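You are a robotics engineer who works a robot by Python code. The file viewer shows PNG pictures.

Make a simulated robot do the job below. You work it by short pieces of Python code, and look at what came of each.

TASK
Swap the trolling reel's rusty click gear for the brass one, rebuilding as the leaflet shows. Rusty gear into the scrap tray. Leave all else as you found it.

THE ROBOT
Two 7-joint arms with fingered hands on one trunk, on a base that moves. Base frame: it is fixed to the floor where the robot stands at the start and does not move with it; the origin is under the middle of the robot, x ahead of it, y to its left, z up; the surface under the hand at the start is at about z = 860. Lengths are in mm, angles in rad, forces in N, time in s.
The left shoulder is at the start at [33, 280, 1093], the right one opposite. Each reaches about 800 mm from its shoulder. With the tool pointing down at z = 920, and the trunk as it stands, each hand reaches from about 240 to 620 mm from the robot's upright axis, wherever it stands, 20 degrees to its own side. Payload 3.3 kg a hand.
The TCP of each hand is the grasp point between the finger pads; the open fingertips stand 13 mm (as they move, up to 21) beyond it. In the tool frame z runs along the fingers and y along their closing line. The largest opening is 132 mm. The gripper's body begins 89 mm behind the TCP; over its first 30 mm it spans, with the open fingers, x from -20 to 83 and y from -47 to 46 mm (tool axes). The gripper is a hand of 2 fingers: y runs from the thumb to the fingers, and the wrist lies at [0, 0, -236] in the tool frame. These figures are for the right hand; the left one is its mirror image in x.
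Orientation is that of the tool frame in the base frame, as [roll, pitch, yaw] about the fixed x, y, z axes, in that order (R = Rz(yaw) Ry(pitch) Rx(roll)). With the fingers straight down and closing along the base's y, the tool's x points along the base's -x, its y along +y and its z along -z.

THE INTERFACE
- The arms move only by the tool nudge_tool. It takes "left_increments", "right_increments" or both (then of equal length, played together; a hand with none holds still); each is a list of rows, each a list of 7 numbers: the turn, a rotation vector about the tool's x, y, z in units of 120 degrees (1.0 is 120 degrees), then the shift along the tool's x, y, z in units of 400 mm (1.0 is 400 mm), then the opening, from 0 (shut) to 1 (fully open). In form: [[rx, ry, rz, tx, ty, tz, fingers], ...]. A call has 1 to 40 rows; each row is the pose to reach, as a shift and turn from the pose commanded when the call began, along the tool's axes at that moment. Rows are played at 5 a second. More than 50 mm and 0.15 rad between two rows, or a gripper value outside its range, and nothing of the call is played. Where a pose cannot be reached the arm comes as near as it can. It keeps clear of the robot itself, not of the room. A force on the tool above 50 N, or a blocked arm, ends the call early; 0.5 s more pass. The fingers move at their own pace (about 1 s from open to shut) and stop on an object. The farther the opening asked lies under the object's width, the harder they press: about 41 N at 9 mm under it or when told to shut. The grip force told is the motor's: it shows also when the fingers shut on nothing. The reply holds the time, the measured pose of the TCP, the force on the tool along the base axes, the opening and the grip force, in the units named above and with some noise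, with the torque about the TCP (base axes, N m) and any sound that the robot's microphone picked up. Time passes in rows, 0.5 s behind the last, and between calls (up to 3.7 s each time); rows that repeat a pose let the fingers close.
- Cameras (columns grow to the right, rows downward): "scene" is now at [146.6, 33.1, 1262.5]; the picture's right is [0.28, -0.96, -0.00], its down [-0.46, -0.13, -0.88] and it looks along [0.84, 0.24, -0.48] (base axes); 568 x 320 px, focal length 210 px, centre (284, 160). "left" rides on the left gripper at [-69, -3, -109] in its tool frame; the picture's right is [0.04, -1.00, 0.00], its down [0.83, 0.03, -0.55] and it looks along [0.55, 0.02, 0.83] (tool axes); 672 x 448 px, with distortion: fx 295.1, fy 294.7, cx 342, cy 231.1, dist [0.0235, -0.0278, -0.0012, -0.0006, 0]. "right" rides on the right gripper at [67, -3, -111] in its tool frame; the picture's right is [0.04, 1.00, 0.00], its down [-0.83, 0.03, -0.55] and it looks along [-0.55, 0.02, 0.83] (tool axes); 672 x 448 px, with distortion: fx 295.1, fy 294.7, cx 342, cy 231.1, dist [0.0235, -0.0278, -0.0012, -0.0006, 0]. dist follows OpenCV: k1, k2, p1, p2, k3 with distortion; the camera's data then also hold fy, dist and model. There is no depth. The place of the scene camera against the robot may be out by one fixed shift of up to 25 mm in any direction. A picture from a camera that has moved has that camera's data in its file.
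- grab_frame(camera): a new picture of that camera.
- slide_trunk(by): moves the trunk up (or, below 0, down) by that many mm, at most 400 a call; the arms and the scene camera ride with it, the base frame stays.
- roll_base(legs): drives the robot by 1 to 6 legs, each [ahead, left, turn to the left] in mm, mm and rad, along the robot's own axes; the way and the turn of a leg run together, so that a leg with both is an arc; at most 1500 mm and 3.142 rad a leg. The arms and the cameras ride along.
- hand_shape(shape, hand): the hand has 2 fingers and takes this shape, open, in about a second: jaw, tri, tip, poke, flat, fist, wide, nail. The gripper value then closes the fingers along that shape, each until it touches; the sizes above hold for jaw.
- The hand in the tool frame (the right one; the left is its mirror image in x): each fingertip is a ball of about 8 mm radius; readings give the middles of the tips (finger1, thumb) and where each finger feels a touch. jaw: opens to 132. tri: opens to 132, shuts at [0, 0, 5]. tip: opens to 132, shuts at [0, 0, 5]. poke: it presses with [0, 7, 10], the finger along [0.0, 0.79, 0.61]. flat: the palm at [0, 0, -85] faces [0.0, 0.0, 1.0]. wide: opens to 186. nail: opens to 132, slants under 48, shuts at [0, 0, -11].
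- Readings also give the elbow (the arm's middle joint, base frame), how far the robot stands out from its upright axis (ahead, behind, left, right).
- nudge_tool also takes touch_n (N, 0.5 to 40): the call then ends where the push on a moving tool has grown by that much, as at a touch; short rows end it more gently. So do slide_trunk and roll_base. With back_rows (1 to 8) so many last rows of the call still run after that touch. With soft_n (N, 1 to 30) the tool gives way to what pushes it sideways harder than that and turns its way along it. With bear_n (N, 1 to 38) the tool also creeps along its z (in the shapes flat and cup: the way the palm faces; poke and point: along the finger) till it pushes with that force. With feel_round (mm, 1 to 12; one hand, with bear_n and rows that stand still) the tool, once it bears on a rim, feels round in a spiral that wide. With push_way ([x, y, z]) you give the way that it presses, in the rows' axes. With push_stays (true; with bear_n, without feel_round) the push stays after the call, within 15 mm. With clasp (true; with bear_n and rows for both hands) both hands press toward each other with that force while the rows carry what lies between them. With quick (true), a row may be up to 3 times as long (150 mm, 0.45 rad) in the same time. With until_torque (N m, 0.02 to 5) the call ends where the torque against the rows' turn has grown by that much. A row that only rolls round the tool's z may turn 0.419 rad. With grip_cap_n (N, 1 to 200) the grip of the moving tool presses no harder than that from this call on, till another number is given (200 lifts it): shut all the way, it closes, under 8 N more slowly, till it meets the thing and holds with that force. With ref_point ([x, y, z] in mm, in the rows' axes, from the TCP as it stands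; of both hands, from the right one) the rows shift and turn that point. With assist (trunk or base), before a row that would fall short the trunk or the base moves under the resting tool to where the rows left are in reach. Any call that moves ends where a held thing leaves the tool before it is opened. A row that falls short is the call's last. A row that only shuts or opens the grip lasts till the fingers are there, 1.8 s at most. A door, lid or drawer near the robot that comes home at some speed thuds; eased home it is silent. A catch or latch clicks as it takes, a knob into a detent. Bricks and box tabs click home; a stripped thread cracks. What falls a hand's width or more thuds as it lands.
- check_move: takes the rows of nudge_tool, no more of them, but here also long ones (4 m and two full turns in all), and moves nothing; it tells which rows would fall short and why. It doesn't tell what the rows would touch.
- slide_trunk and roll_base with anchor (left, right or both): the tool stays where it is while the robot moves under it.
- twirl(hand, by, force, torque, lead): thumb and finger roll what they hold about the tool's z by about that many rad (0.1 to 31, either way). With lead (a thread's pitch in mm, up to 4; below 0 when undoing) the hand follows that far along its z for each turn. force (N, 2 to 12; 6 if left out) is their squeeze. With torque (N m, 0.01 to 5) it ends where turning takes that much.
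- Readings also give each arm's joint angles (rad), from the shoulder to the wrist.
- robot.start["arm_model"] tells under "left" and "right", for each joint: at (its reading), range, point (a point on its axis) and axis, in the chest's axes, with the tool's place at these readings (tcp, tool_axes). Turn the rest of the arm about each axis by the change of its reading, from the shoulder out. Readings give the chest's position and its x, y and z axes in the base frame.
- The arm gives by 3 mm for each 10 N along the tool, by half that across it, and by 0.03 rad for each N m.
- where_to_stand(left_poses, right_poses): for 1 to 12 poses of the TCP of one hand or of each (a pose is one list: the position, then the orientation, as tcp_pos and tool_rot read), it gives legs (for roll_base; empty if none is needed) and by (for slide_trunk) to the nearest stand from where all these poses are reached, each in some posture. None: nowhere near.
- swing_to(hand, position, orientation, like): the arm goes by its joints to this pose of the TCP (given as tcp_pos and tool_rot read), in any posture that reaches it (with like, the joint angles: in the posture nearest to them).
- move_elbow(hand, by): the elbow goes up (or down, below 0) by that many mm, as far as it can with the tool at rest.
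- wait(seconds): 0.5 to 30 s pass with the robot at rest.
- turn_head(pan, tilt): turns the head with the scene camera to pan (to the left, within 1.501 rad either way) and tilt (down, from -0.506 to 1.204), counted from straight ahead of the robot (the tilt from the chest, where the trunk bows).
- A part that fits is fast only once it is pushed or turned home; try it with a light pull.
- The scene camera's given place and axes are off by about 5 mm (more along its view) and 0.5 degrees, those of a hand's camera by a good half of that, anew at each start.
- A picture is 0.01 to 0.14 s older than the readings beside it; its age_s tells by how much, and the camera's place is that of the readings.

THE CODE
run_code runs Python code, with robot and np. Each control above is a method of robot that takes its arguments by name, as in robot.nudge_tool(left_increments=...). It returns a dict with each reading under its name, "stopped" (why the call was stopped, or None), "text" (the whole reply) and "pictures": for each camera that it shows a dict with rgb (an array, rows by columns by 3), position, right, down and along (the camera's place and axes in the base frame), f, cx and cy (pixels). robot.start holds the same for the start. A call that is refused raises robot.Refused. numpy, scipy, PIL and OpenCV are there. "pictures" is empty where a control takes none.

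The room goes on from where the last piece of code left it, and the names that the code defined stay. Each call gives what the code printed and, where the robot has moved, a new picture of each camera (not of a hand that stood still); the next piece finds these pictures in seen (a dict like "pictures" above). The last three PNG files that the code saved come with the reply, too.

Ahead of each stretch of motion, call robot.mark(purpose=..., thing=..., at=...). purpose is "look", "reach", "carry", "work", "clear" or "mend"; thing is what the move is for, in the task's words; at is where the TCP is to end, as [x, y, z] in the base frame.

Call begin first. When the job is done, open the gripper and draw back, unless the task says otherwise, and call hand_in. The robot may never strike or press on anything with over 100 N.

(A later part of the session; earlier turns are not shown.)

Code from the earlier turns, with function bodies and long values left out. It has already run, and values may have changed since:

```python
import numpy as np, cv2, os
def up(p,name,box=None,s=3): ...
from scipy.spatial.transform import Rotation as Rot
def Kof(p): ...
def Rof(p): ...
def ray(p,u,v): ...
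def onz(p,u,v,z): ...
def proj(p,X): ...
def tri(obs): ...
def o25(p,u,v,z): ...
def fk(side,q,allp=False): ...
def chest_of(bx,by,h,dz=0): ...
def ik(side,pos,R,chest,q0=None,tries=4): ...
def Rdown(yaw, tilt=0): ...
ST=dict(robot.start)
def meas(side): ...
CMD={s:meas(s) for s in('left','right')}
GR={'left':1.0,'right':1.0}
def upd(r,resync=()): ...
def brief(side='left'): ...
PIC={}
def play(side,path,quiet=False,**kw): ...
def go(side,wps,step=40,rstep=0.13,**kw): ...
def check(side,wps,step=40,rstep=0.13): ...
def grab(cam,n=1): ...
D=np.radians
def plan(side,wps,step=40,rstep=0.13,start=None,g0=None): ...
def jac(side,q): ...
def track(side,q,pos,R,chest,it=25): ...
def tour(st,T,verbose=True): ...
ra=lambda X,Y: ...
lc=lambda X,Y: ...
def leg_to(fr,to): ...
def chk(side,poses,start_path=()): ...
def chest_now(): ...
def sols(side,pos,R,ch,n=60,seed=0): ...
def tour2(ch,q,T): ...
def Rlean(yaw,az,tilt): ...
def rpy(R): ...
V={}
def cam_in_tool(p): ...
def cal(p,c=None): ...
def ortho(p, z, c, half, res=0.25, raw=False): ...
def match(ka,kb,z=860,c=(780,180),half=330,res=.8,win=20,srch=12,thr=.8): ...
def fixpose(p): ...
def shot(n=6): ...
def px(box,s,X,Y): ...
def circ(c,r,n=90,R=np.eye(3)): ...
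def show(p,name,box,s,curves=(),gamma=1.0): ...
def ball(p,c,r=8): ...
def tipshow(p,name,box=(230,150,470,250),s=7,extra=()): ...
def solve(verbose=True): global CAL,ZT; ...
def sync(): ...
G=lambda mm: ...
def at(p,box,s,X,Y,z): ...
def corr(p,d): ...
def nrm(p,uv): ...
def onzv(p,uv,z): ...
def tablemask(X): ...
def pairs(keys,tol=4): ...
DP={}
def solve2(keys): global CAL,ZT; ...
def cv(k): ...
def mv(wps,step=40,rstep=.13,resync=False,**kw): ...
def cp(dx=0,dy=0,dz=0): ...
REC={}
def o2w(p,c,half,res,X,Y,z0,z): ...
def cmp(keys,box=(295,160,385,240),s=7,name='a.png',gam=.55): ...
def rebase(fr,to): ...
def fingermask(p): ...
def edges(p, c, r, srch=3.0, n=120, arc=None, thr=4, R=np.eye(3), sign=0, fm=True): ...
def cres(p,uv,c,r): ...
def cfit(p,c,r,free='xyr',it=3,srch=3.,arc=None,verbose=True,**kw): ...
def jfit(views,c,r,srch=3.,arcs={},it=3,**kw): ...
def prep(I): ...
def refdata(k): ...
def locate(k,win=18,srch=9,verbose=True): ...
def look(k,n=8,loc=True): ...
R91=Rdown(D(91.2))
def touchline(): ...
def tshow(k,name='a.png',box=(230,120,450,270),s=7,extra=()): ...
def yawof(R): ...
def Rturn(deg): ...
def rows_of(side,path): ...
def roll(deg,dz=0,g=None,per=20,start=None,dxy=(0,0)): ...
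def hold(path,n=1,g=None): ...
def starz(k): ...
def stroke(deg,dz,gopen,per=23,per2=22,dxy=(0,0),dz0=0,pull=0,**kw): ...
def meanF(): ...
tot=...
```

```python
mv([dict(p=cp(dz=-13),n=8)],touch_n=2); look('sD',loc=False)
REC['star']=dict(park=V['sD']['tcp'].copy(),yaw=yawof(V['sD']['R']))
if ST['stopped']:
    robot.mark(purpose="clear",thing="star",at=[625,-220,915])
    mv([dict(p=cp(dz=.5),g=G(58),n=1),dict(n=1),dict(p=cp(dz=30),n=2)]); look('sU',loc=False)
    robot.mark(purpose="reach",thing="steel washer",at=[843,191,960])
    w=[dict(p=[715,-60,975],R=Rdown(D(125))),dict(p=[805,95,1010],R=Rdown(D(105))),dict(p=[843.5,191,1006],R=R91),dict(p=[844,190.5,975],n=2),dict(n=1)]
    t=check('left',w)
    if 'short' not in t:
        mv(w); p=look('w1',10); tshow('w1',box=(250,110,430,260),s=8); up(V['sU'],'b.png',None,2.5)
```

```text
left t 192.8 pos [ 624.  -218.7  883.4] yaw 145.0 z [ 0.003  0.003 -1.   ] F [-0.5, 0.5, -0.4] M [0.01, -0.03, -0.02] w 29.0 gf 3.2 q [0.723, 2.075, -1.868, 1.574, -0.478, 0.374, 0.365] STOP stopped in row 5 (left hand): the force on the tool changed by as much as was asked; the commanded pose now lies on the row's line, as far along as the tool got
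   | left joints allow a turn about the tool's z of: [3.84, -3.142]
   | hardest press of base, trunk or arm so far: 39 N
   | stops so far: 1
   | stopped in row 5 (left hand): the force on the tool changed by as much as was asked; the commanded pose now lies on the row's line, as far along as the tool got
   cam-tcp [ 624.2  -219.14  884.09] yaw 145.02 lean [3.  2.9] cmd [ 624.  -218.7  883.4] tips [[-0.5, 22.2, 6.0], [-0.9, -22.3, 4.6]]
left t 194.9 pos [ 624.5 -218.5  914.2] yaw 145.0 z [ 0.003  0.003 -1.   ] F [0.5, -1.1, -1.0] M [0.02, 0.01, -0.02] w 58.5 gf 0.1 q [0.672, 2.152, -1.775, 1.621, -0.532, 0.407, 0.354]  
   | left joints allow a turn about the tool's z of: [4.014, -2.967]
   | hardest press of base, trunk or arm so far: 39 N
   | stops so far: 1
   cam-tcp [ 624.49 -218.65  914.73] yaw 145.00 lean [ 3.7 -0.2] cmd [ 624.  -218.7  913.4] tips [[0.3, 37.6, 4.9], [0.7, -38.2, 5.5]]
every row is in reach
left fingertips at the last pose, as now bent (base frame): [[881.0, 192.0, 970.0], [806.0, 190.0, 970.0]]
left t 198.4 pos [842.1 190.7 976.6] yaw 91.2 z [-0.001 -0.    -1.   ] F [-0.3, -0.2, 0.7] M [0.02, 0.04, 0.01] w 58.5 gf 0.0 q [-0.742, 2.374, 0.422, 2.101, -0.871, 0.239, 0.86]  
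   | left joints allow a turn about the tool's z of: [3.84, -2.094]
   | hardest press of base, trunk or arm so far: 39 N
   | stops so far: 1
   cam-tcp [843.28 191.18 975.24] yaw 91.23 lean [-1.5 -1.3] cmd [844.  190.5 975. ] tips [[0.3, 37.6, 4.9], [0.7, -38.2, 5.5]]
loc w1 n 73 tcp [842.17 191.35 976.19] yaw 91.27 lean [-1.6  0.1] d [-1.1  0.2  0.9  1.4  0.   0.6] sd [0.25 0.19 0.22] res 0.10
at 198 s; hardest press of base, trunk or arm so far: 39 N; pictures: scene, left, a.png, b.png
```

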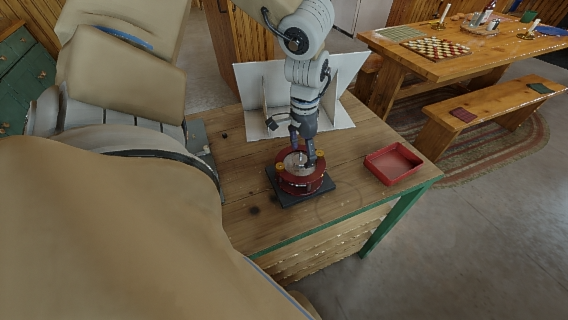

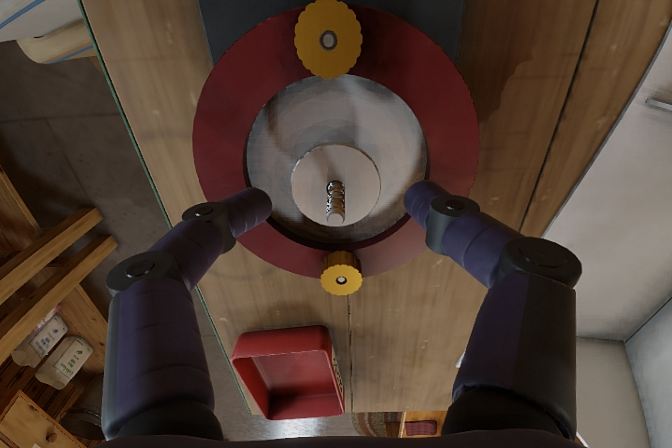

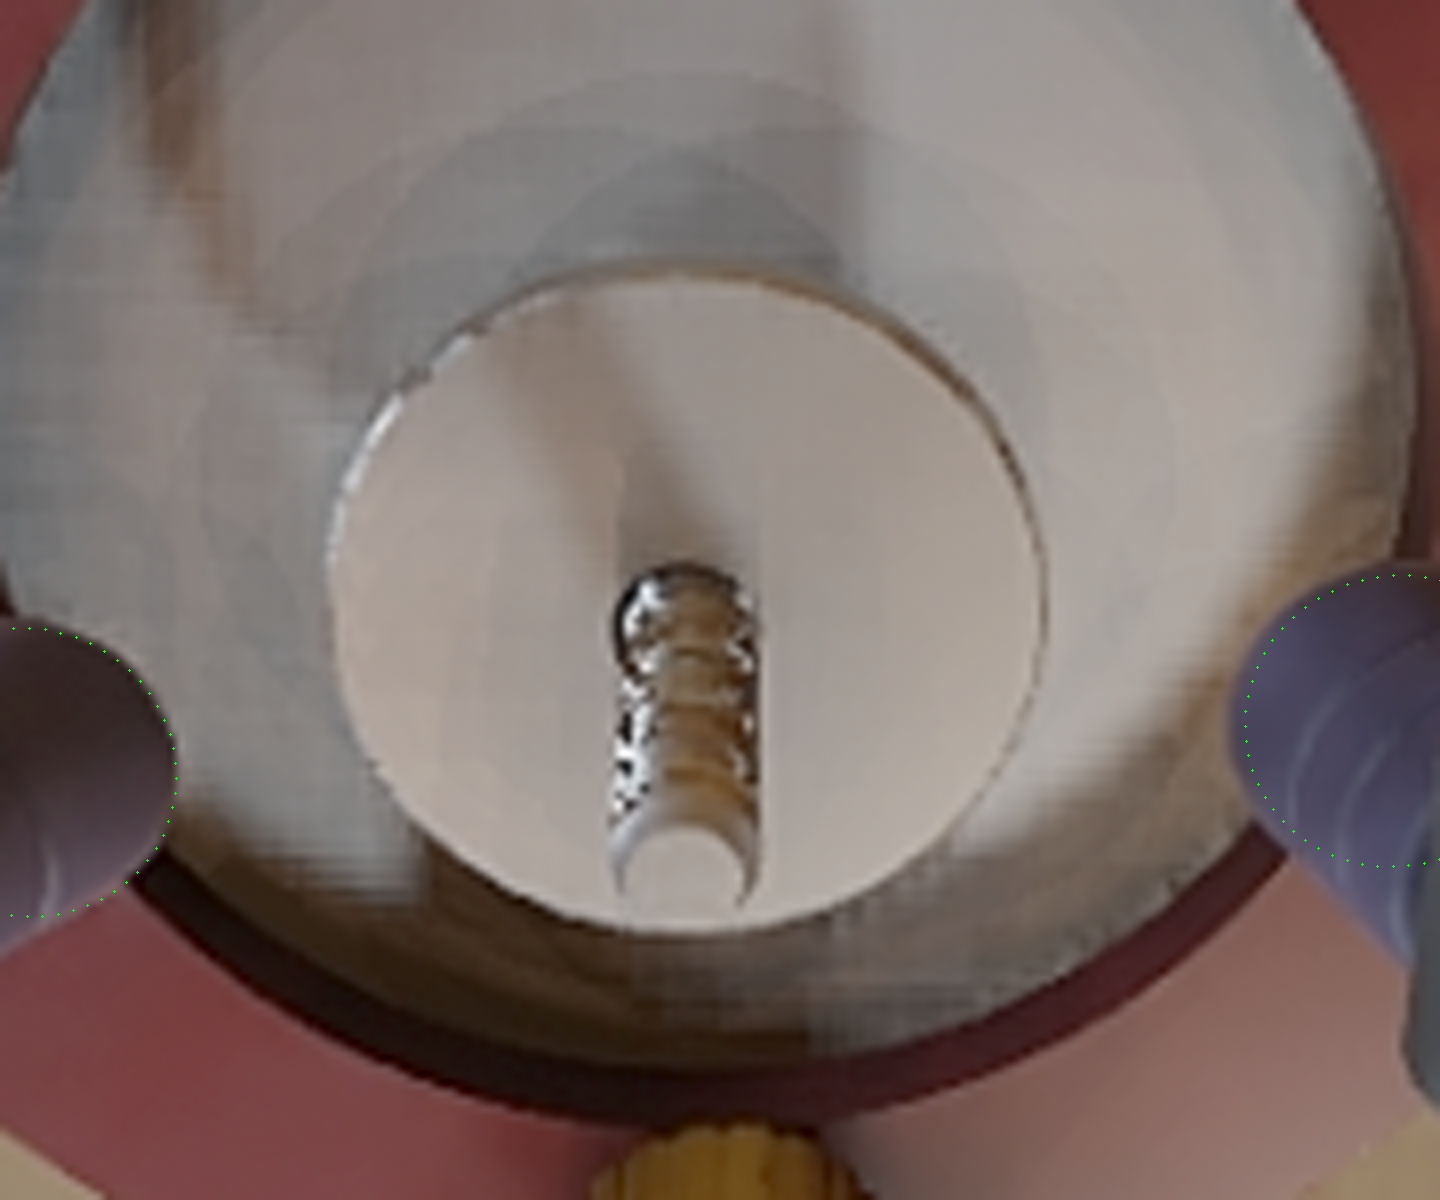

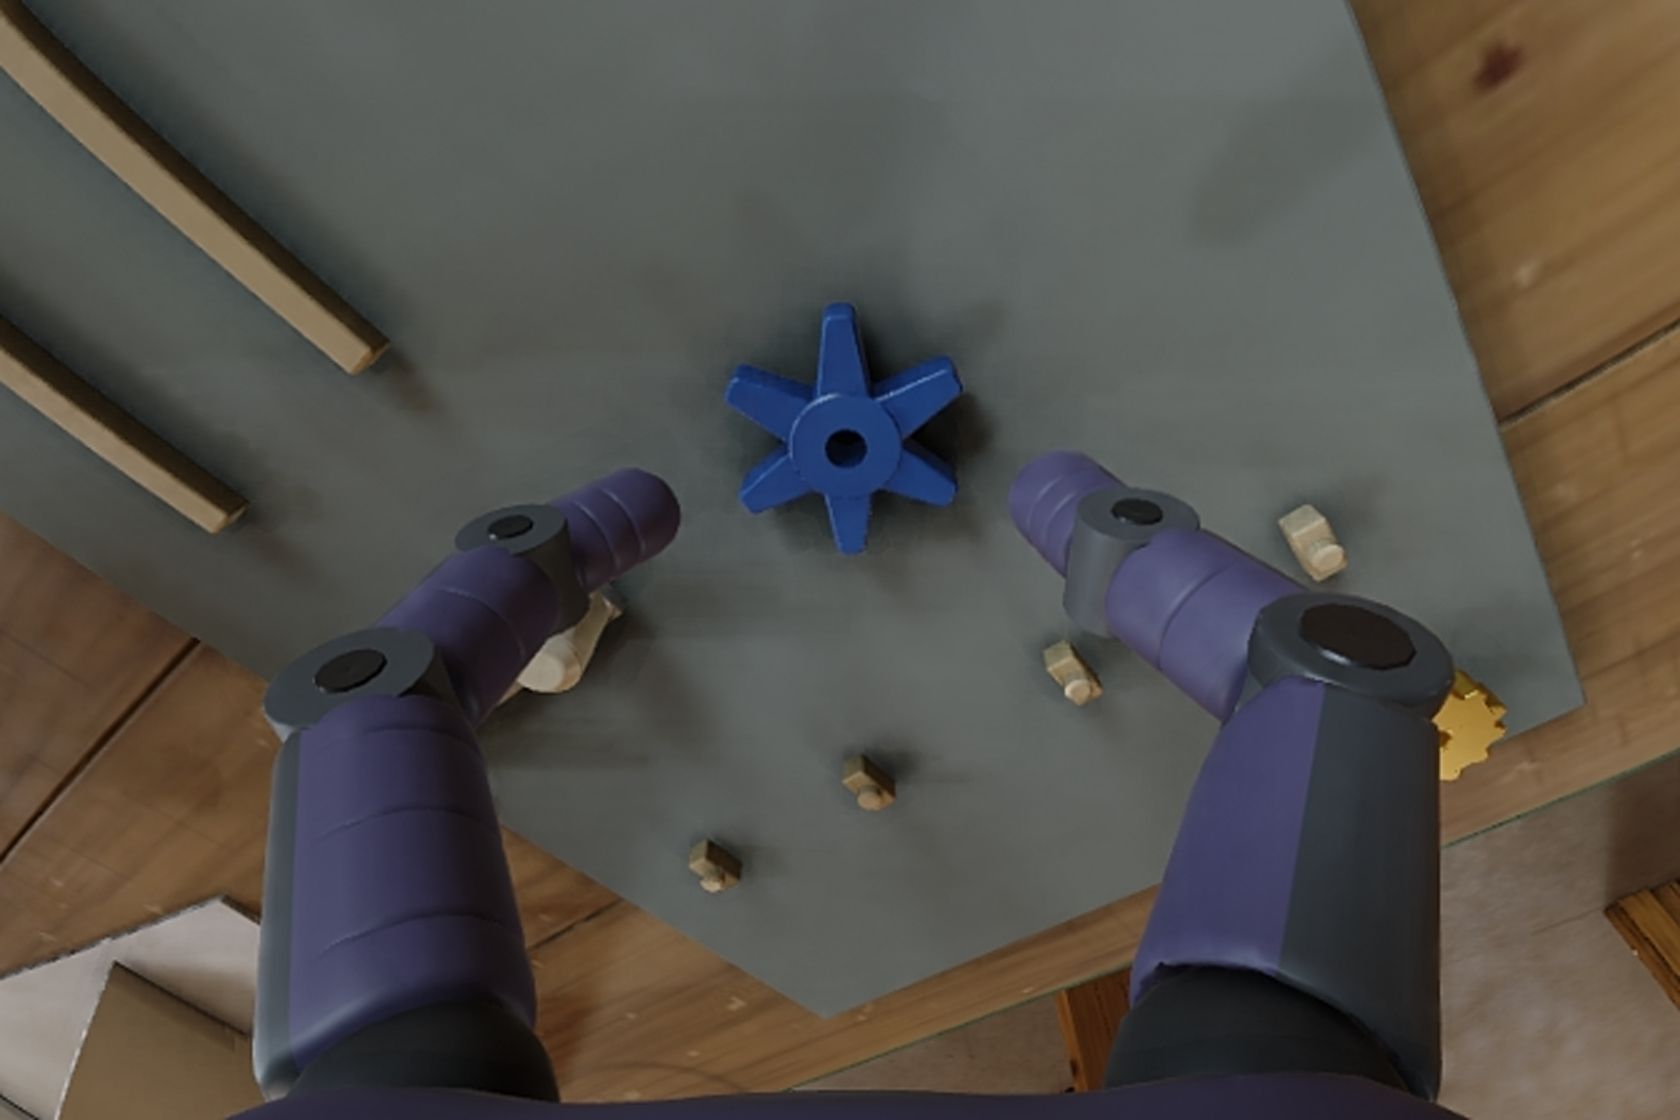

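```python
p=cv('w1')
wt=cfit(p,(843,191.3,957),22,free='xzr',arc=[(0,180)],fm=False,thr=3)
wb=cfit(p,(wt[0][0],191.3,953),wt[1],free='z',arc=[(240,300)],fm=False,thr=2,srch=1.2,sign=1)
wt2=cfit(p,(wt[0][0],191.3,957),wt[1],free='z',arc=[(265,310)],fm=False,thr=2,srch=1.2,sign=-1)
print(jfit({'w1':p,'sUp':cv('sUp')},(843,191.3,957),22,arcs={'w1':[(0,180)],'sUp':[(-65,-30),(80,115)]},fm=False))
o=lambda k,X,Y,box=(0,0),s=2.5:(cv(k),*px(box,s,X,Y))
PEG={}
for nm,ob in {'p1':[o('hU',836,722),o('hD',333,425,(300,290),10),o('f12',1300,238,(0,130),9),o('sU',712,882)],'p2':[o('hU',1053,714),o('hD',1353,380,(300,290),10),o('f12',224,315,(0,130),9),o('sU',869,799)]}.items():
    PEG[nm],e=tri(ob); print(nm,PEG[nm],np.round(e,1))
for nm,X,Y in[('p3',1077,690),('p4',1328,557)]: PEG[nm]=onz(*o('sU',X,Y),PEG['p1'][2]); print(nm,PEG[nm])
print('block top/bottom',tri([o('hD',272,292,(300,290),10),o('f12',1372,385,(0,130),9)]),tri([o('hD',272,200,(300,290),10),o('f12',1440,462,(0,130),9)]))
```

```text
fit {'x': 843.45, 'y': 191.3, 'z': 958.32, 'r': 20.97} n 58 mad 0.09
fit {'x': 843.45, 'y': 191.3, 'z': 951.28, 'r': 20.97} n 20 mad 0.14
fit {'x': 843.45, 'y': 191.3, 'z': 956.01, 'r': 20.97} n 11 mad 0.07
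jfit [843.45 191.12 958.19  21.17] mad [0.09, 0.14]
[843.45  191.124 958.19   21.173]
p1 [529.981 -89.567 880.072] [0.8 1.1 0.4 0.7]
p2 [ 531.467 -154.358  879.793] [0.3 0.8 0.6 0.9]
p3 [ 531.717 -223.699  880.072]
p4 [ 533.391 -289.496  880.072]
block top/bottom (array([538.712, -84.905, 876.732]), [np.float64(0.1291888141446109), np.float64(0.12918881414463906)]) (array([539.107, -84.751, 869.953]), [np.float64(0.42581341867244904), np.float64(0.4258134186724235)])
at 198 s; hardest press of base, trunk or arm so far: 39 N; pictures: none, as the robot has not moved
```

```python
def tcp(k): return corr(V[k],DP.get(k,np.zeros(6)))['tcp']
def goto(tgt,k,n=None,settle=1,pre=None,**kw):
    # move so that the located pose of view k becomes tgt
    d=np.array(tgt)-tcp(k); w=dict(p=cp(*d),step=6)
    for key in('g','R'):
        if key in kw: w[key]=kw.pop(key)
    if n: w['n']=n
    return mv([w]+([dict(n=settle)] if settle else []),**kw)
goto((843.4,191.3,959.8),'w1',g=G(52)); p=look('w2'); tshow('w2',box=(230,130,450,270),s=7,extra=[(circ((843.4,191.3,957),21.2),(255,0,0))]);
```

```text
left t 199.5 pos [845.4 191.1 959.9] yaw 91.2 z [-0.001  0.002 -1.   ] F [0.3, 0.2, -0.3] M [0.0, -0.02, -0.01] w 51.9 gf 0.2 q [-0.796, 2.377, 0.421, 2.1, -0.843, 0.192, 0.866]  
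   | left joints allow a turn about the tool's z of: [3.84, -2.094]
   | hardest press of base, trunk or arm so far: 39 N
   | stops so far: 1
   cam-tcp [845.12 191.39 959.64] yaw 91.33 lean [-0.1  1.6] cmd [845.23 190.45 958.61] tips [[0.2, 34.0, 5.5], [-0.1, -34.9, 5.5]]
loc w2 n 67 tcp [843.74 190.77 959.9 ] yaw 91.25 lean [-0.6  0.7] d [-1.4 -0.6  0.3 -0.8  0.5 -1.4] sd [0.26 0.18 0.23] res 0.17
at 199 s; hardest press of base, trunk or arm so far: 39 N; pictures: scene, left, a.png
```

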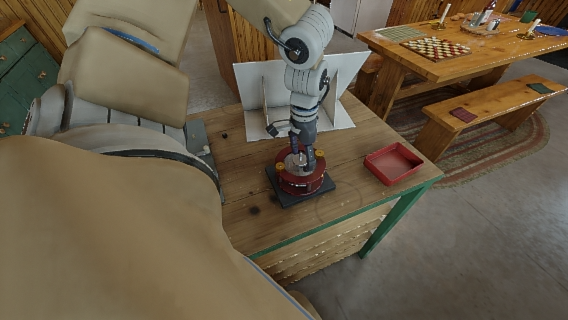

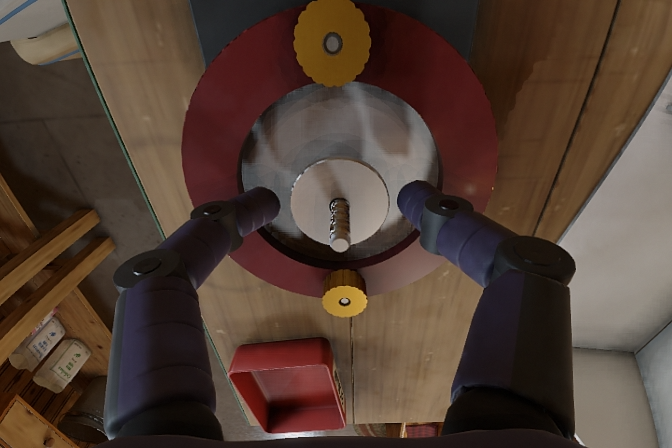

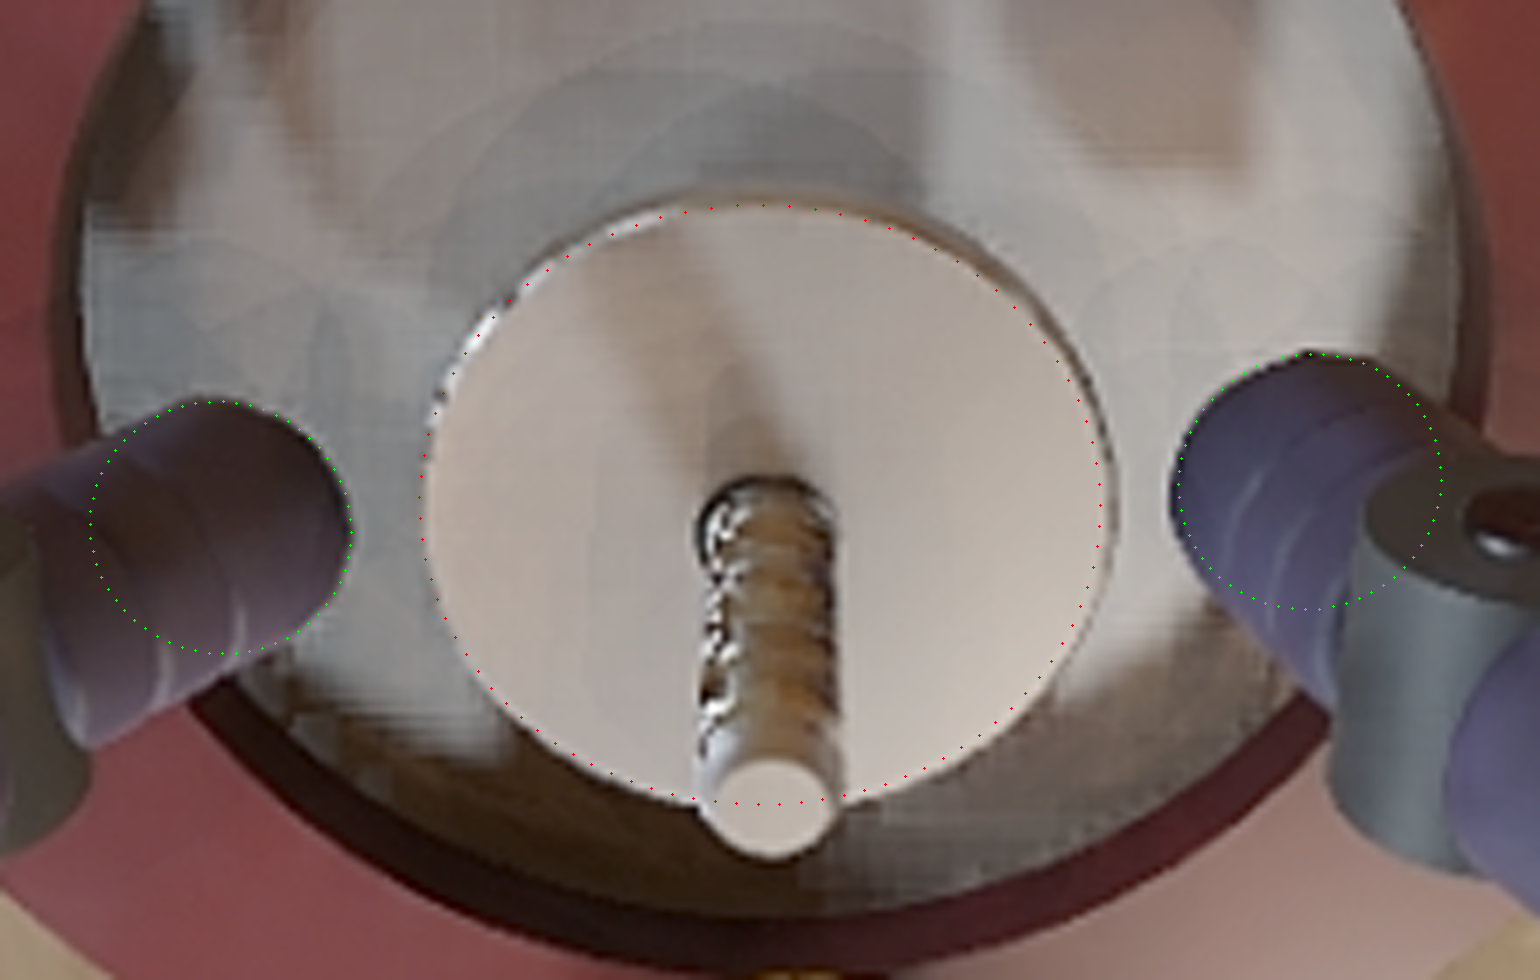

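```python
mv([dict(p=cp(-.2,.6,.2),n=1),dict(g=G(25),n=1),dict(n=1)],grip_cap_n=5); touchline(); look('wG')
if ST['left_gripper_width']>35:
    robot.mark(purpose="carry",thing="steel washer",at=[843,191,1005])
    mv([dict(p=cp(dz=6),n=3),dict(p=cp(dz=36),n=6),dict(p=cp(dz=45),n=1)],touch_n=4); touchline(); look('wL')
    cmp(['wG','wL'],box=(275,140,405,270),s=6,gam=.8)
```

```text
left t 200.5 pos [845.  191.6 960.2] yaw 91.2 z [-0.001  0.002 -1.   ] F [-0.9, 0.5, -0.4] M [-0.01, 0.01, -0.01] w 38.2 gf 5.1 q [-0.796, 2.379, 0.421, 2.096, -0.843, 0.195, 0.864]  
   | left_mean force: [-0.3, -0.42, 0.12]
   | right_mean force: [0.21, -0.01, 0.39]
   | left joints allow a turn about the tool's z of: [3.84, -2.094]
   | hardest press of base, trunk or arm so far: 39 N
   | stops so far: 1
   cam-tcp [844.71 191.89 959.94] yaw 91.34 lean [-0.1  1.5] cmd [845.03 191.05 958.81] tips [[-0.4, 25.3, 5.4], [0.0, -27.0, 4.9]]
['left_touch: [[1.1, 19.9, 5.1], [-1.6, -20.9, 5.5]]']
loc wG n 67 tcp [843.42 191.37 960.25] yaw 91.26 lean [-0.7  0.4] d [-1.3 -0.5  0.3 -1.1  0.7 -1.5] sd [0.26 0.19 0.24] res 0.15
left t 203.2 pos [ 845.1  191.9 1003.5] yaw 91.2 z [-0.001  0.002 -1.   ] F [-0.4, -0.1, -1.4] M [0.0, 0.03, -0.01] w 36.8 gf 5.2 q [-0.66, 2.368, 0.452, 2.117, -0.934, 0.311, 0.866]  
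   | left joints allow a turn about the tool's z of: [3.84, -2.094]
   | hardest press of base, trunk or arm so far: 39 N
   | stops so far: 1
   cam-tcp [ 843.26  191.81 1002.79] yaw 91.35 lean [-1.4  0.8] cmd [ 845.03  191.05 1003.81] tips [[-0.4, 25.3, 5.4], [0.0, -27.0, 4.9]]
['left_touch: [[1.0, 20.9, 5.7], [-1.7, -21.2, 4.5]]']
loc wL n 61 tcp [ 843.8   191.45 1003.38] yaw 91.27 lean [-1.4  1.5] d [ 0.5 -0.4  0.6  0.8  0.  -1.4] sd [0.31 0.28 0.3 ] res 0.09
at 203 s; hardest press of base, trunk or arm so far: 39 N; pictures: scene, left, a.png
```

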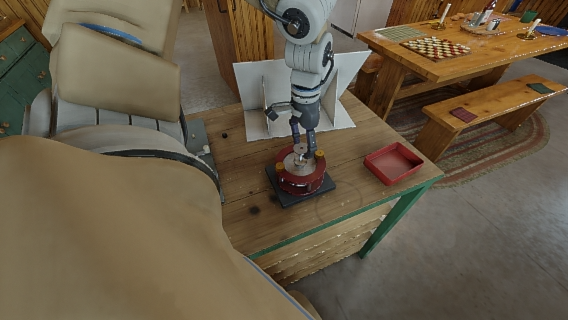

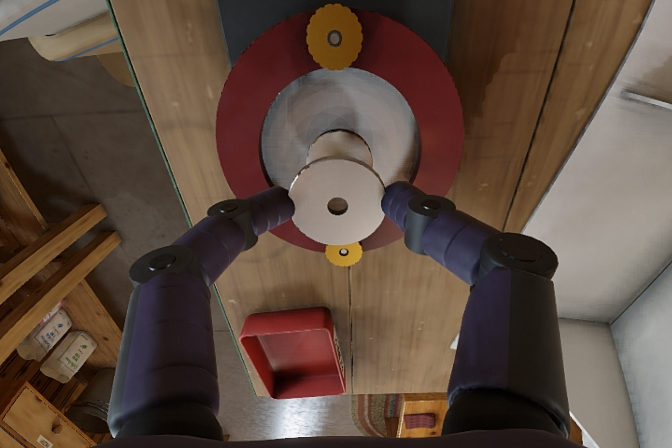

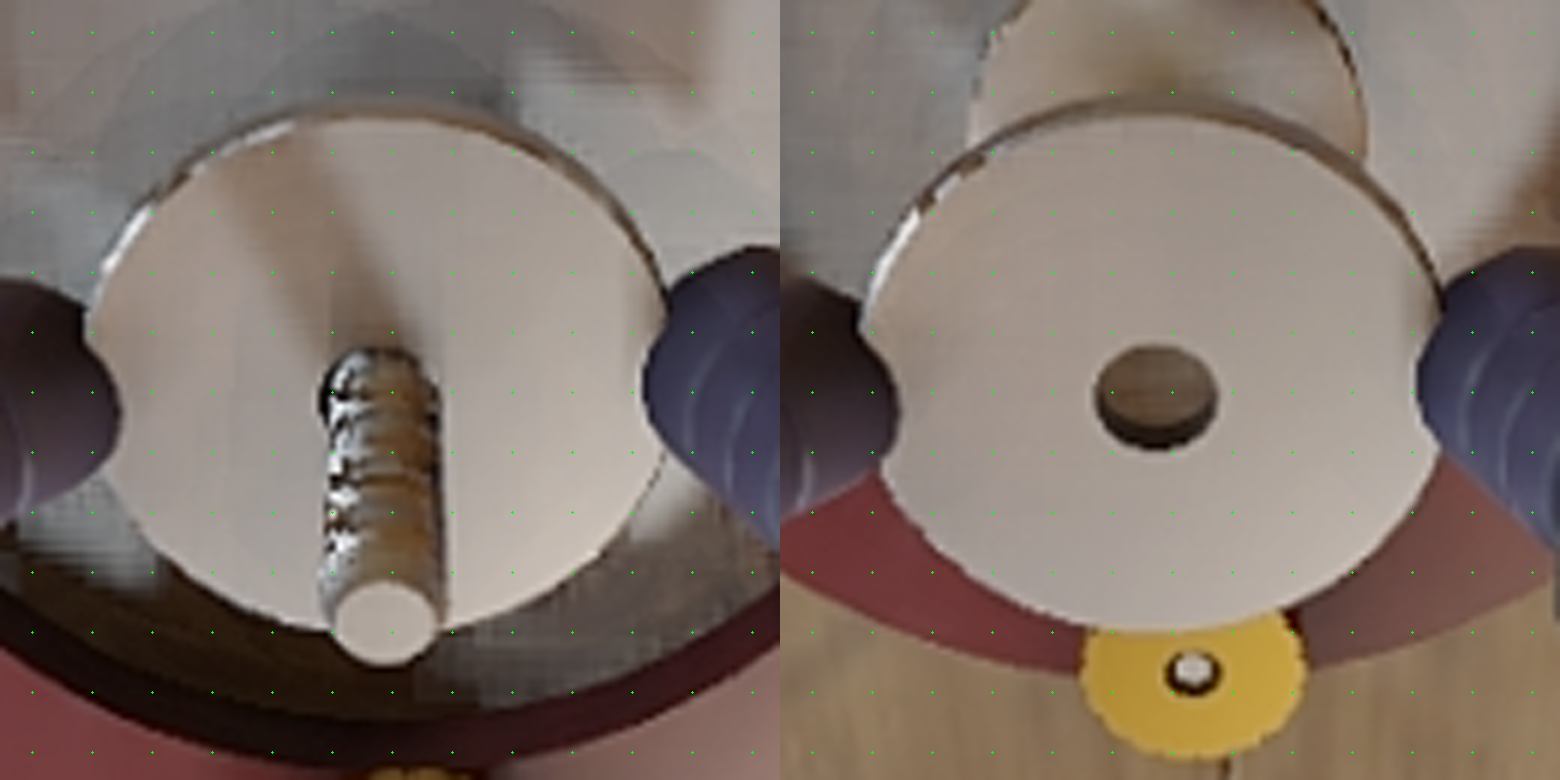

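```python
REC['w1']=dict(tcp=tcp('wG'),yaw=91.26)
robot.mark(purpose="carry",thing="steel washer",at=[530,-89.6,884])
w=[dict(p=[800,80,1000]),dict(p=[690,-50,950]),dict(p=[560,-88,920]),dict(p=[531,-89.6,900],n=2),dict(p=[530.5,-89.6,891],n=2),dict(n=1)]
t=check('left',w)
if 'short' not in t:
    mv(w); p=look('wP',10,loc=False); show(p,'a.png',(290,150,390,260),12,[(circ(PEG['p1'],3),(255,0,0))],.6)
```

```text
every row is in reach
left fingertips at the last pose, as now bent (base frame): [[557.0, -89.0, 887.0], [504.0, -91.0, 887.0]]
left t 207.5 pos [532.1 -88.7 891. ] yaw 91.2 z [-0.001  0.002 -1.   ] F [0.3, -0.4, -0.5] M [0.01, -0.04, -0.02] w 36.1 gf 5.3 q [0.068, 1.73, -0.867, 1.052, -0.89, 0.511, -0.639]  
   | left joints allow a turn about the tool's z of: [3.491, -3.84]
   | hardest press of base, trunk or arm so far: 39 N
   | stops so far: 1
   cam-tcp [532.16 -89.54 891.66] yaw 91.21 lean [-1.1  0.3] cmd [530.5 -89.6 891. ] tips [[-0.4, 25.3, 5.4], [0.0, -27.0, 4.9]]
at 207 s; hardest press of base, trunk or arm so far: 39 N; pictures: scene, left, a.png
```

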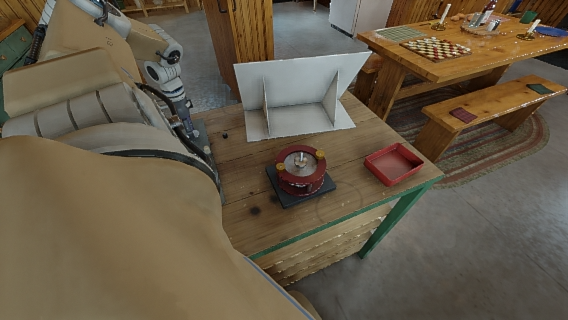

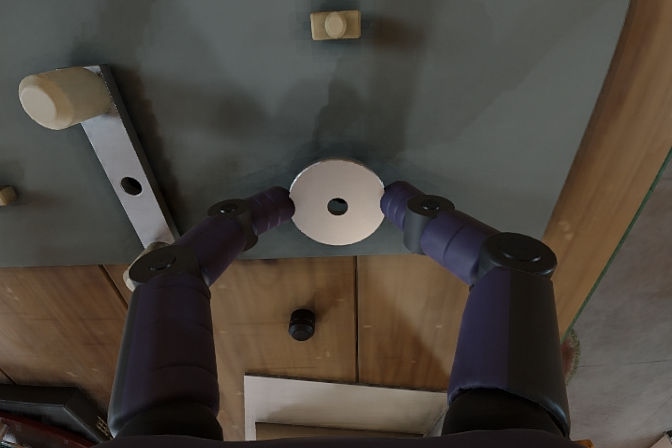

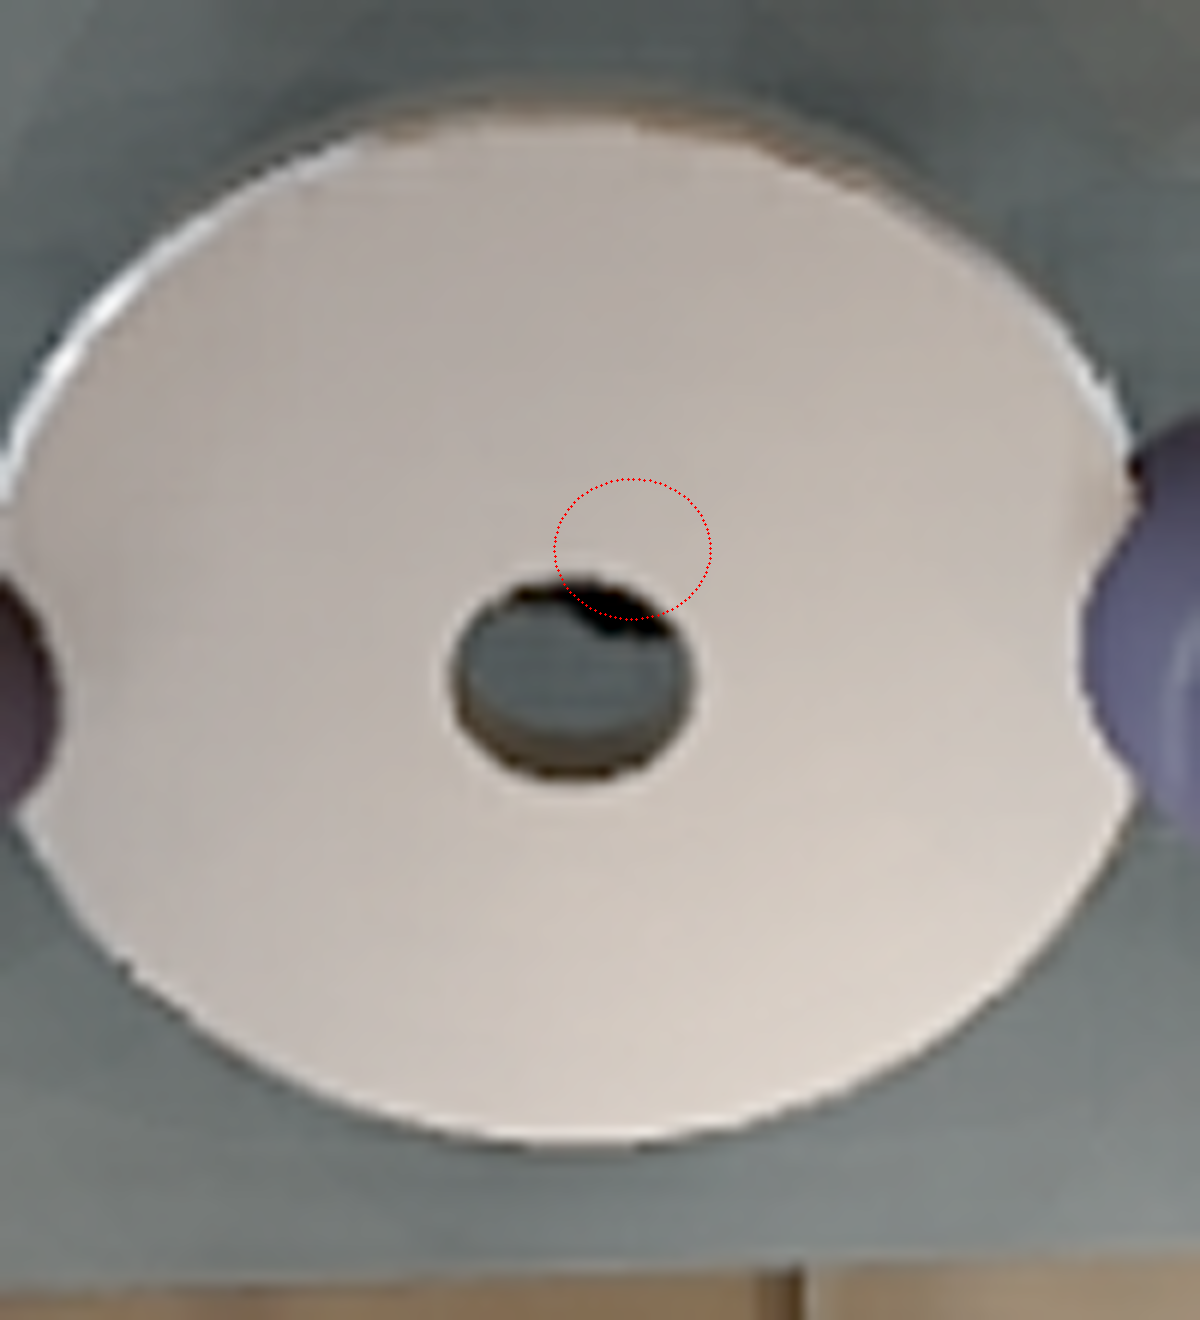

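```python
def hole_in_tool(k,zt,r=4.5,guess=(0,0),**kw):
    # fit a circle lying in the tool plane z=zt; returns tool x,y
    q=dict(V[k]); q['tcp']=np.zeros(3); q['R']=np.diag([1.,-1,-1]); q=cal(q)
    c,r,uv=cfit(q,(guess[0],-guess[1],-zt),r,fm=False,verbose=False,**kw); return np.array([c[0],-c[1],-c[2]]),r
p=cv('wP')
h,r=hole_in_tool('wP',3.25,sign=1); print('hole',h,r,'world',p['tcp']+p['R']@h); print('at lift',hole_in_tool('wL',3.25,sign=1))
c2=cfit(p,PEG['p2'],3.0,free='xyr',fm=False,thr=2,srch=3)
show(p,'a.png',(300,0,372,50),16,[(c2[2],(255,0,0)),(circ(PEG['p2'],3),(0,255,0))],.7);
print('pin edge',onz(p,*px((290,150),12,635,641),879.3))
```

```text
hole [1.118 0.123 3.25 ] 4.458966570845806 world [532.256 -88.418 888.407]
at lift (array([0.896, 0.106, 3.25 ]), np.float64(4.494753333186732))
fit {'x': 531.68, 'y': -153.89, 'z': 879.79, 'r': 3.11} n 96 mad 0.07
pin edge [529.957 -85.165 879.3  ]
at 207 s; hardest press of base, trunk or arm so far: 39 N; pictures: a.png
```

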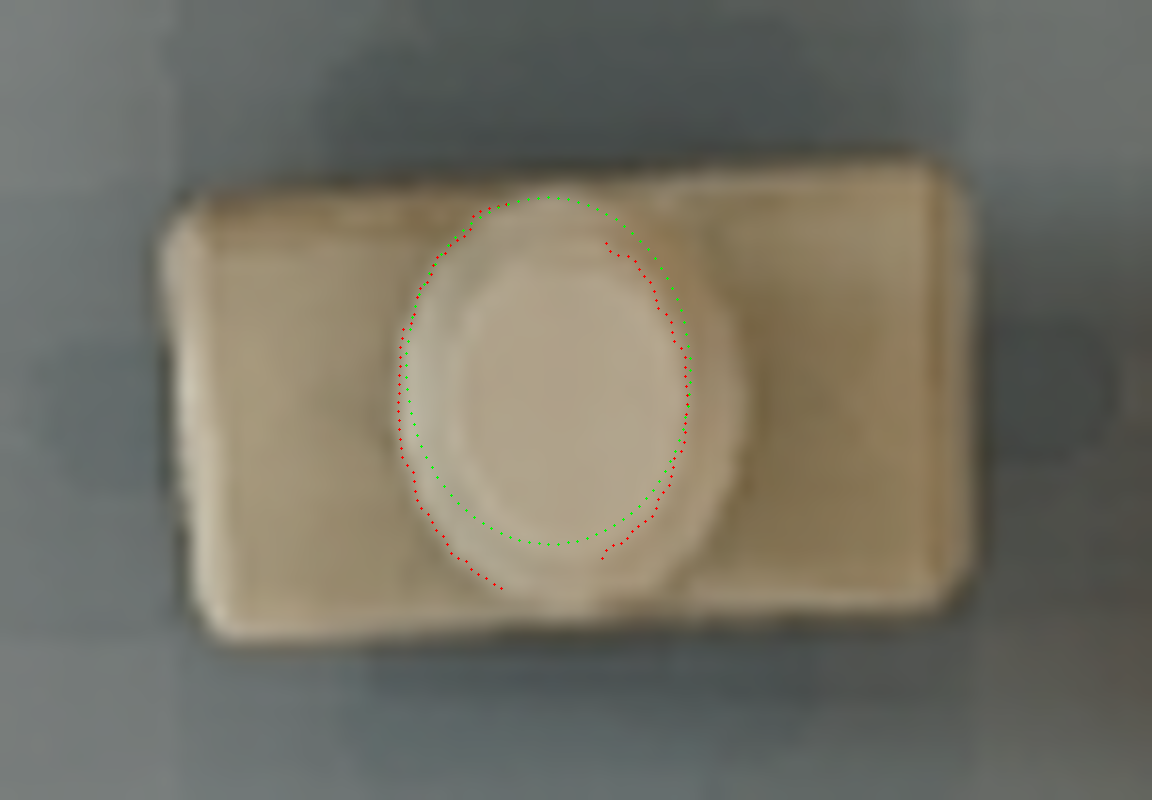

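```python
mv([dict(p=cp(-2.5,-.3,-1.5),n=2),dict(p=cp(-2.5,-.3,-11),n=8)],touch_n=2)
p=look('wD',8,loc=False); show(p,'a.png',(290,150,390,260),10,[],.6);
```

```text
left t 210.0 pos [529.  -90.8 883.9] yaw 91.2 z [ 0.002  0.002 -1.   ] F [0.3, -0.7, 0.5] M [0.0, -0.01, 0.0] w 36.5 gf 5.7 q [-0.028, 1.681, -0.74, 0.969, -0.937, 0.506, -0.702] STOP stopped in row 10 (left hand): the force on the tool changed by as much as was asked; the commanded pose now lies on the row's line, as far along as the tool got
   | left joints allow a turn about the tool's z of: [3.491, -3.84]
   | hardest press of base, trunk or arm so far: 39 N
   | stops so far: 1
   | stopped in row 10 (left hand): the force on the tool changed by as much as was asked; the commanded pose now lies on the row's line, as far along as the tool got
   cam-tcp [526.26 -90.24 883.86] yaw 91.36 lean [-0.4  0.3] cmd [529.  -90.8 883.9] tips [[-0.5, 27.1, 4.9], [0.4, -26.6, 4.5]]
at 210 s; hardest press of base, trunk or arm so far: 39 N; pictures: scene, left, a.png
```

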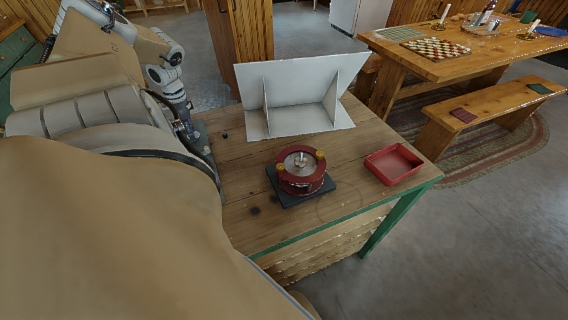

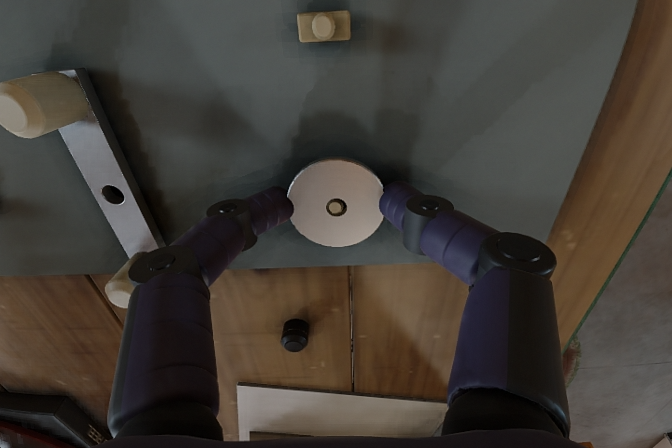

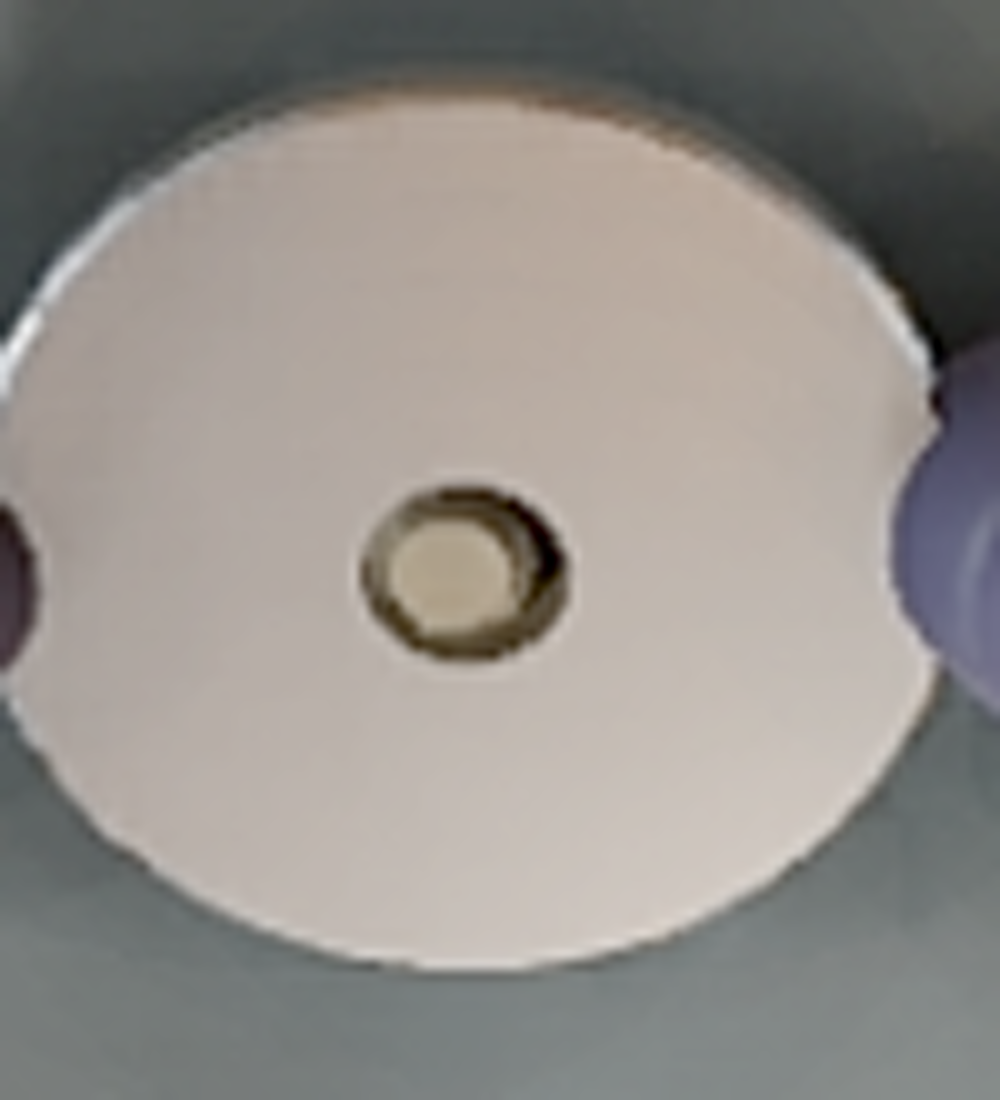

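```python
def play(side,path,quiet=False,**kw):
    st=CMD[side]
    r=robot.nudge_tool(**{side+'_increments':rows_of(side,path)},**kw); upd(r); PIC.update(r['pictures'])
    GR[side]=path[-1][2]
    if r['stopped'] and "on the row's line" in r['stopped']:
        import re; i=int(re.search(r'row (\d+)',r['stopped']).group(1)); pm,Rm=meas(side); pts=[st]+[q[:2] for q in path]; best=None
        for a,b in zip(pts[:i+1],pts[1:i+1]):
            d=b[0]-a[0]; s=np.clip((pm-a[0])@d/(d@d),0,1) if d@d>1e-6 else 1.; e=np.linalg.norm(pm-a[0]-s*d)
            if best is None or e<=best[0]: best=(e,a[0]+s*d,b[1])
        CMD[side]=(best[1],best[2] if np.linalg.norm(Rot.from_matrix(best[2].T@Rm).as_rotvec())<.02 else Rm)
    elif r['stopped'] or any(k in kw for k in('bear_n','soft_n')): CMD[side]=meas(side)
    else: CMD[side]=(path[-1][0],path[-1][1])
    if not quiet: brief(side)
    return r
def brief(side='left'):
    p,R=meas(side)
    print('t',ST['clock'],'pos',p,'yaw %.1f'%yawof(R),'F',ST[side+'_wrist_force'],'M',ST[side+'_moment'],'w',ST[side+'_gripper_width'],'gf',ST[side+'_finger_force'],'q',np.round(ST[side+'_joint angles'],2),('STOP '+ST['stopped'][:110]) if ST['stopped'] else '')
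    for l in ST['text'].split('\n'):
        if not l.startswith(('clock','left_t','right_t','left_w','right_w','left_mom','right_m','left_grip','right_grip','left_fingert','right_fingert','left_finger_f','right_finger_f','left_s','right_s','left_j','right_j','left_e','right_e','trunk t','robot x','stands out','chest','head pan','at ','stopped in','left joints allow','hardest press of base, trunk or arm so far: 39','stops so far: 1')): print('   |',l)
CMD['left']=(np.array([528.0,-89.9,883.9]),R91)
REC['w1']['park']=np.array([528.5,-89.7,883.6])
robot.mark(purpose="clear",thing="steel washer",at=[528,-90,920])
mv([dict(p=cp(dz=.3),g=G(54),n=1),dict(n=1),dict(p=cp(dz=38),n=2)]); look('wU',loc=False)
robot.mark(purpose="reach",thing="brown washer",at=[843,191,956])
w=[dict(p=[690,-50,965]),dict(p=[800,80,1005]),dict(p=[843.5,191,1006],R=R91),dict(p=[844.5,190.5,968],n=2),dict(n=1)]
t=check('left',w)
if 'short' not in t:
    mv(w); p=look('b1',10); tshow('b1',box=(250,110,430,260),s=8); up(V['wU'],'b.png',None,2)
```

```text
t 212.0 pos [527.4 -91.5 922.4] yaw 91.2 F [-0.1, 0.7, 0.0] M [-0.02, 0.03, 0.05] w 54.6 gf 0.0 q [ 0.08  1.78 -0.85  1.05 -0.95  0.55 -0.67] 
   cam-tcp [527.87 -91.73 921.32] yaw 91.29 lean [-0.2  1.3] cmd [528.  -89.9 921.9] tips [[0.1, 34.9, 5.4], [-0.6, -34.4, 5.1]]
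every row is in reach
left fingertips at the last pose, as now bent (base frame): [[879.0, 192.0, 962.0], [809.0, 190.0, 962.0]]
t 216.3 pos [845.8 190.8 966.2] yaw 91.2 F [0.2, 0.2, 0.4] M [0.01, 0.0, -0.03] w 54.6 gf 0.1 q [-0.79  2.37  0.44  2.1  -0.87  0.2   0.87] 
   cam-tcp [845.06 191.33 965.88] yaw 91.22 lean [-1.  -0.8] cmd [844.5 190.5 968. ] tips [[0.1, 34.9, 5.4], [-0.6, -34.4, 5.1]]
loc b1 n 69 tcp [844.97 191.86 966.53] yaw 91.24 lean [-1.2 -0.5] d [-0.1  0.5  0.7  0.3  0.2  0.4] sd [0.24 0.18 0.23] res 0.12
at 216 s; hardest press of base, trunk or arm so far: 39 N; pictures: scene, left, a.png, b.png
```

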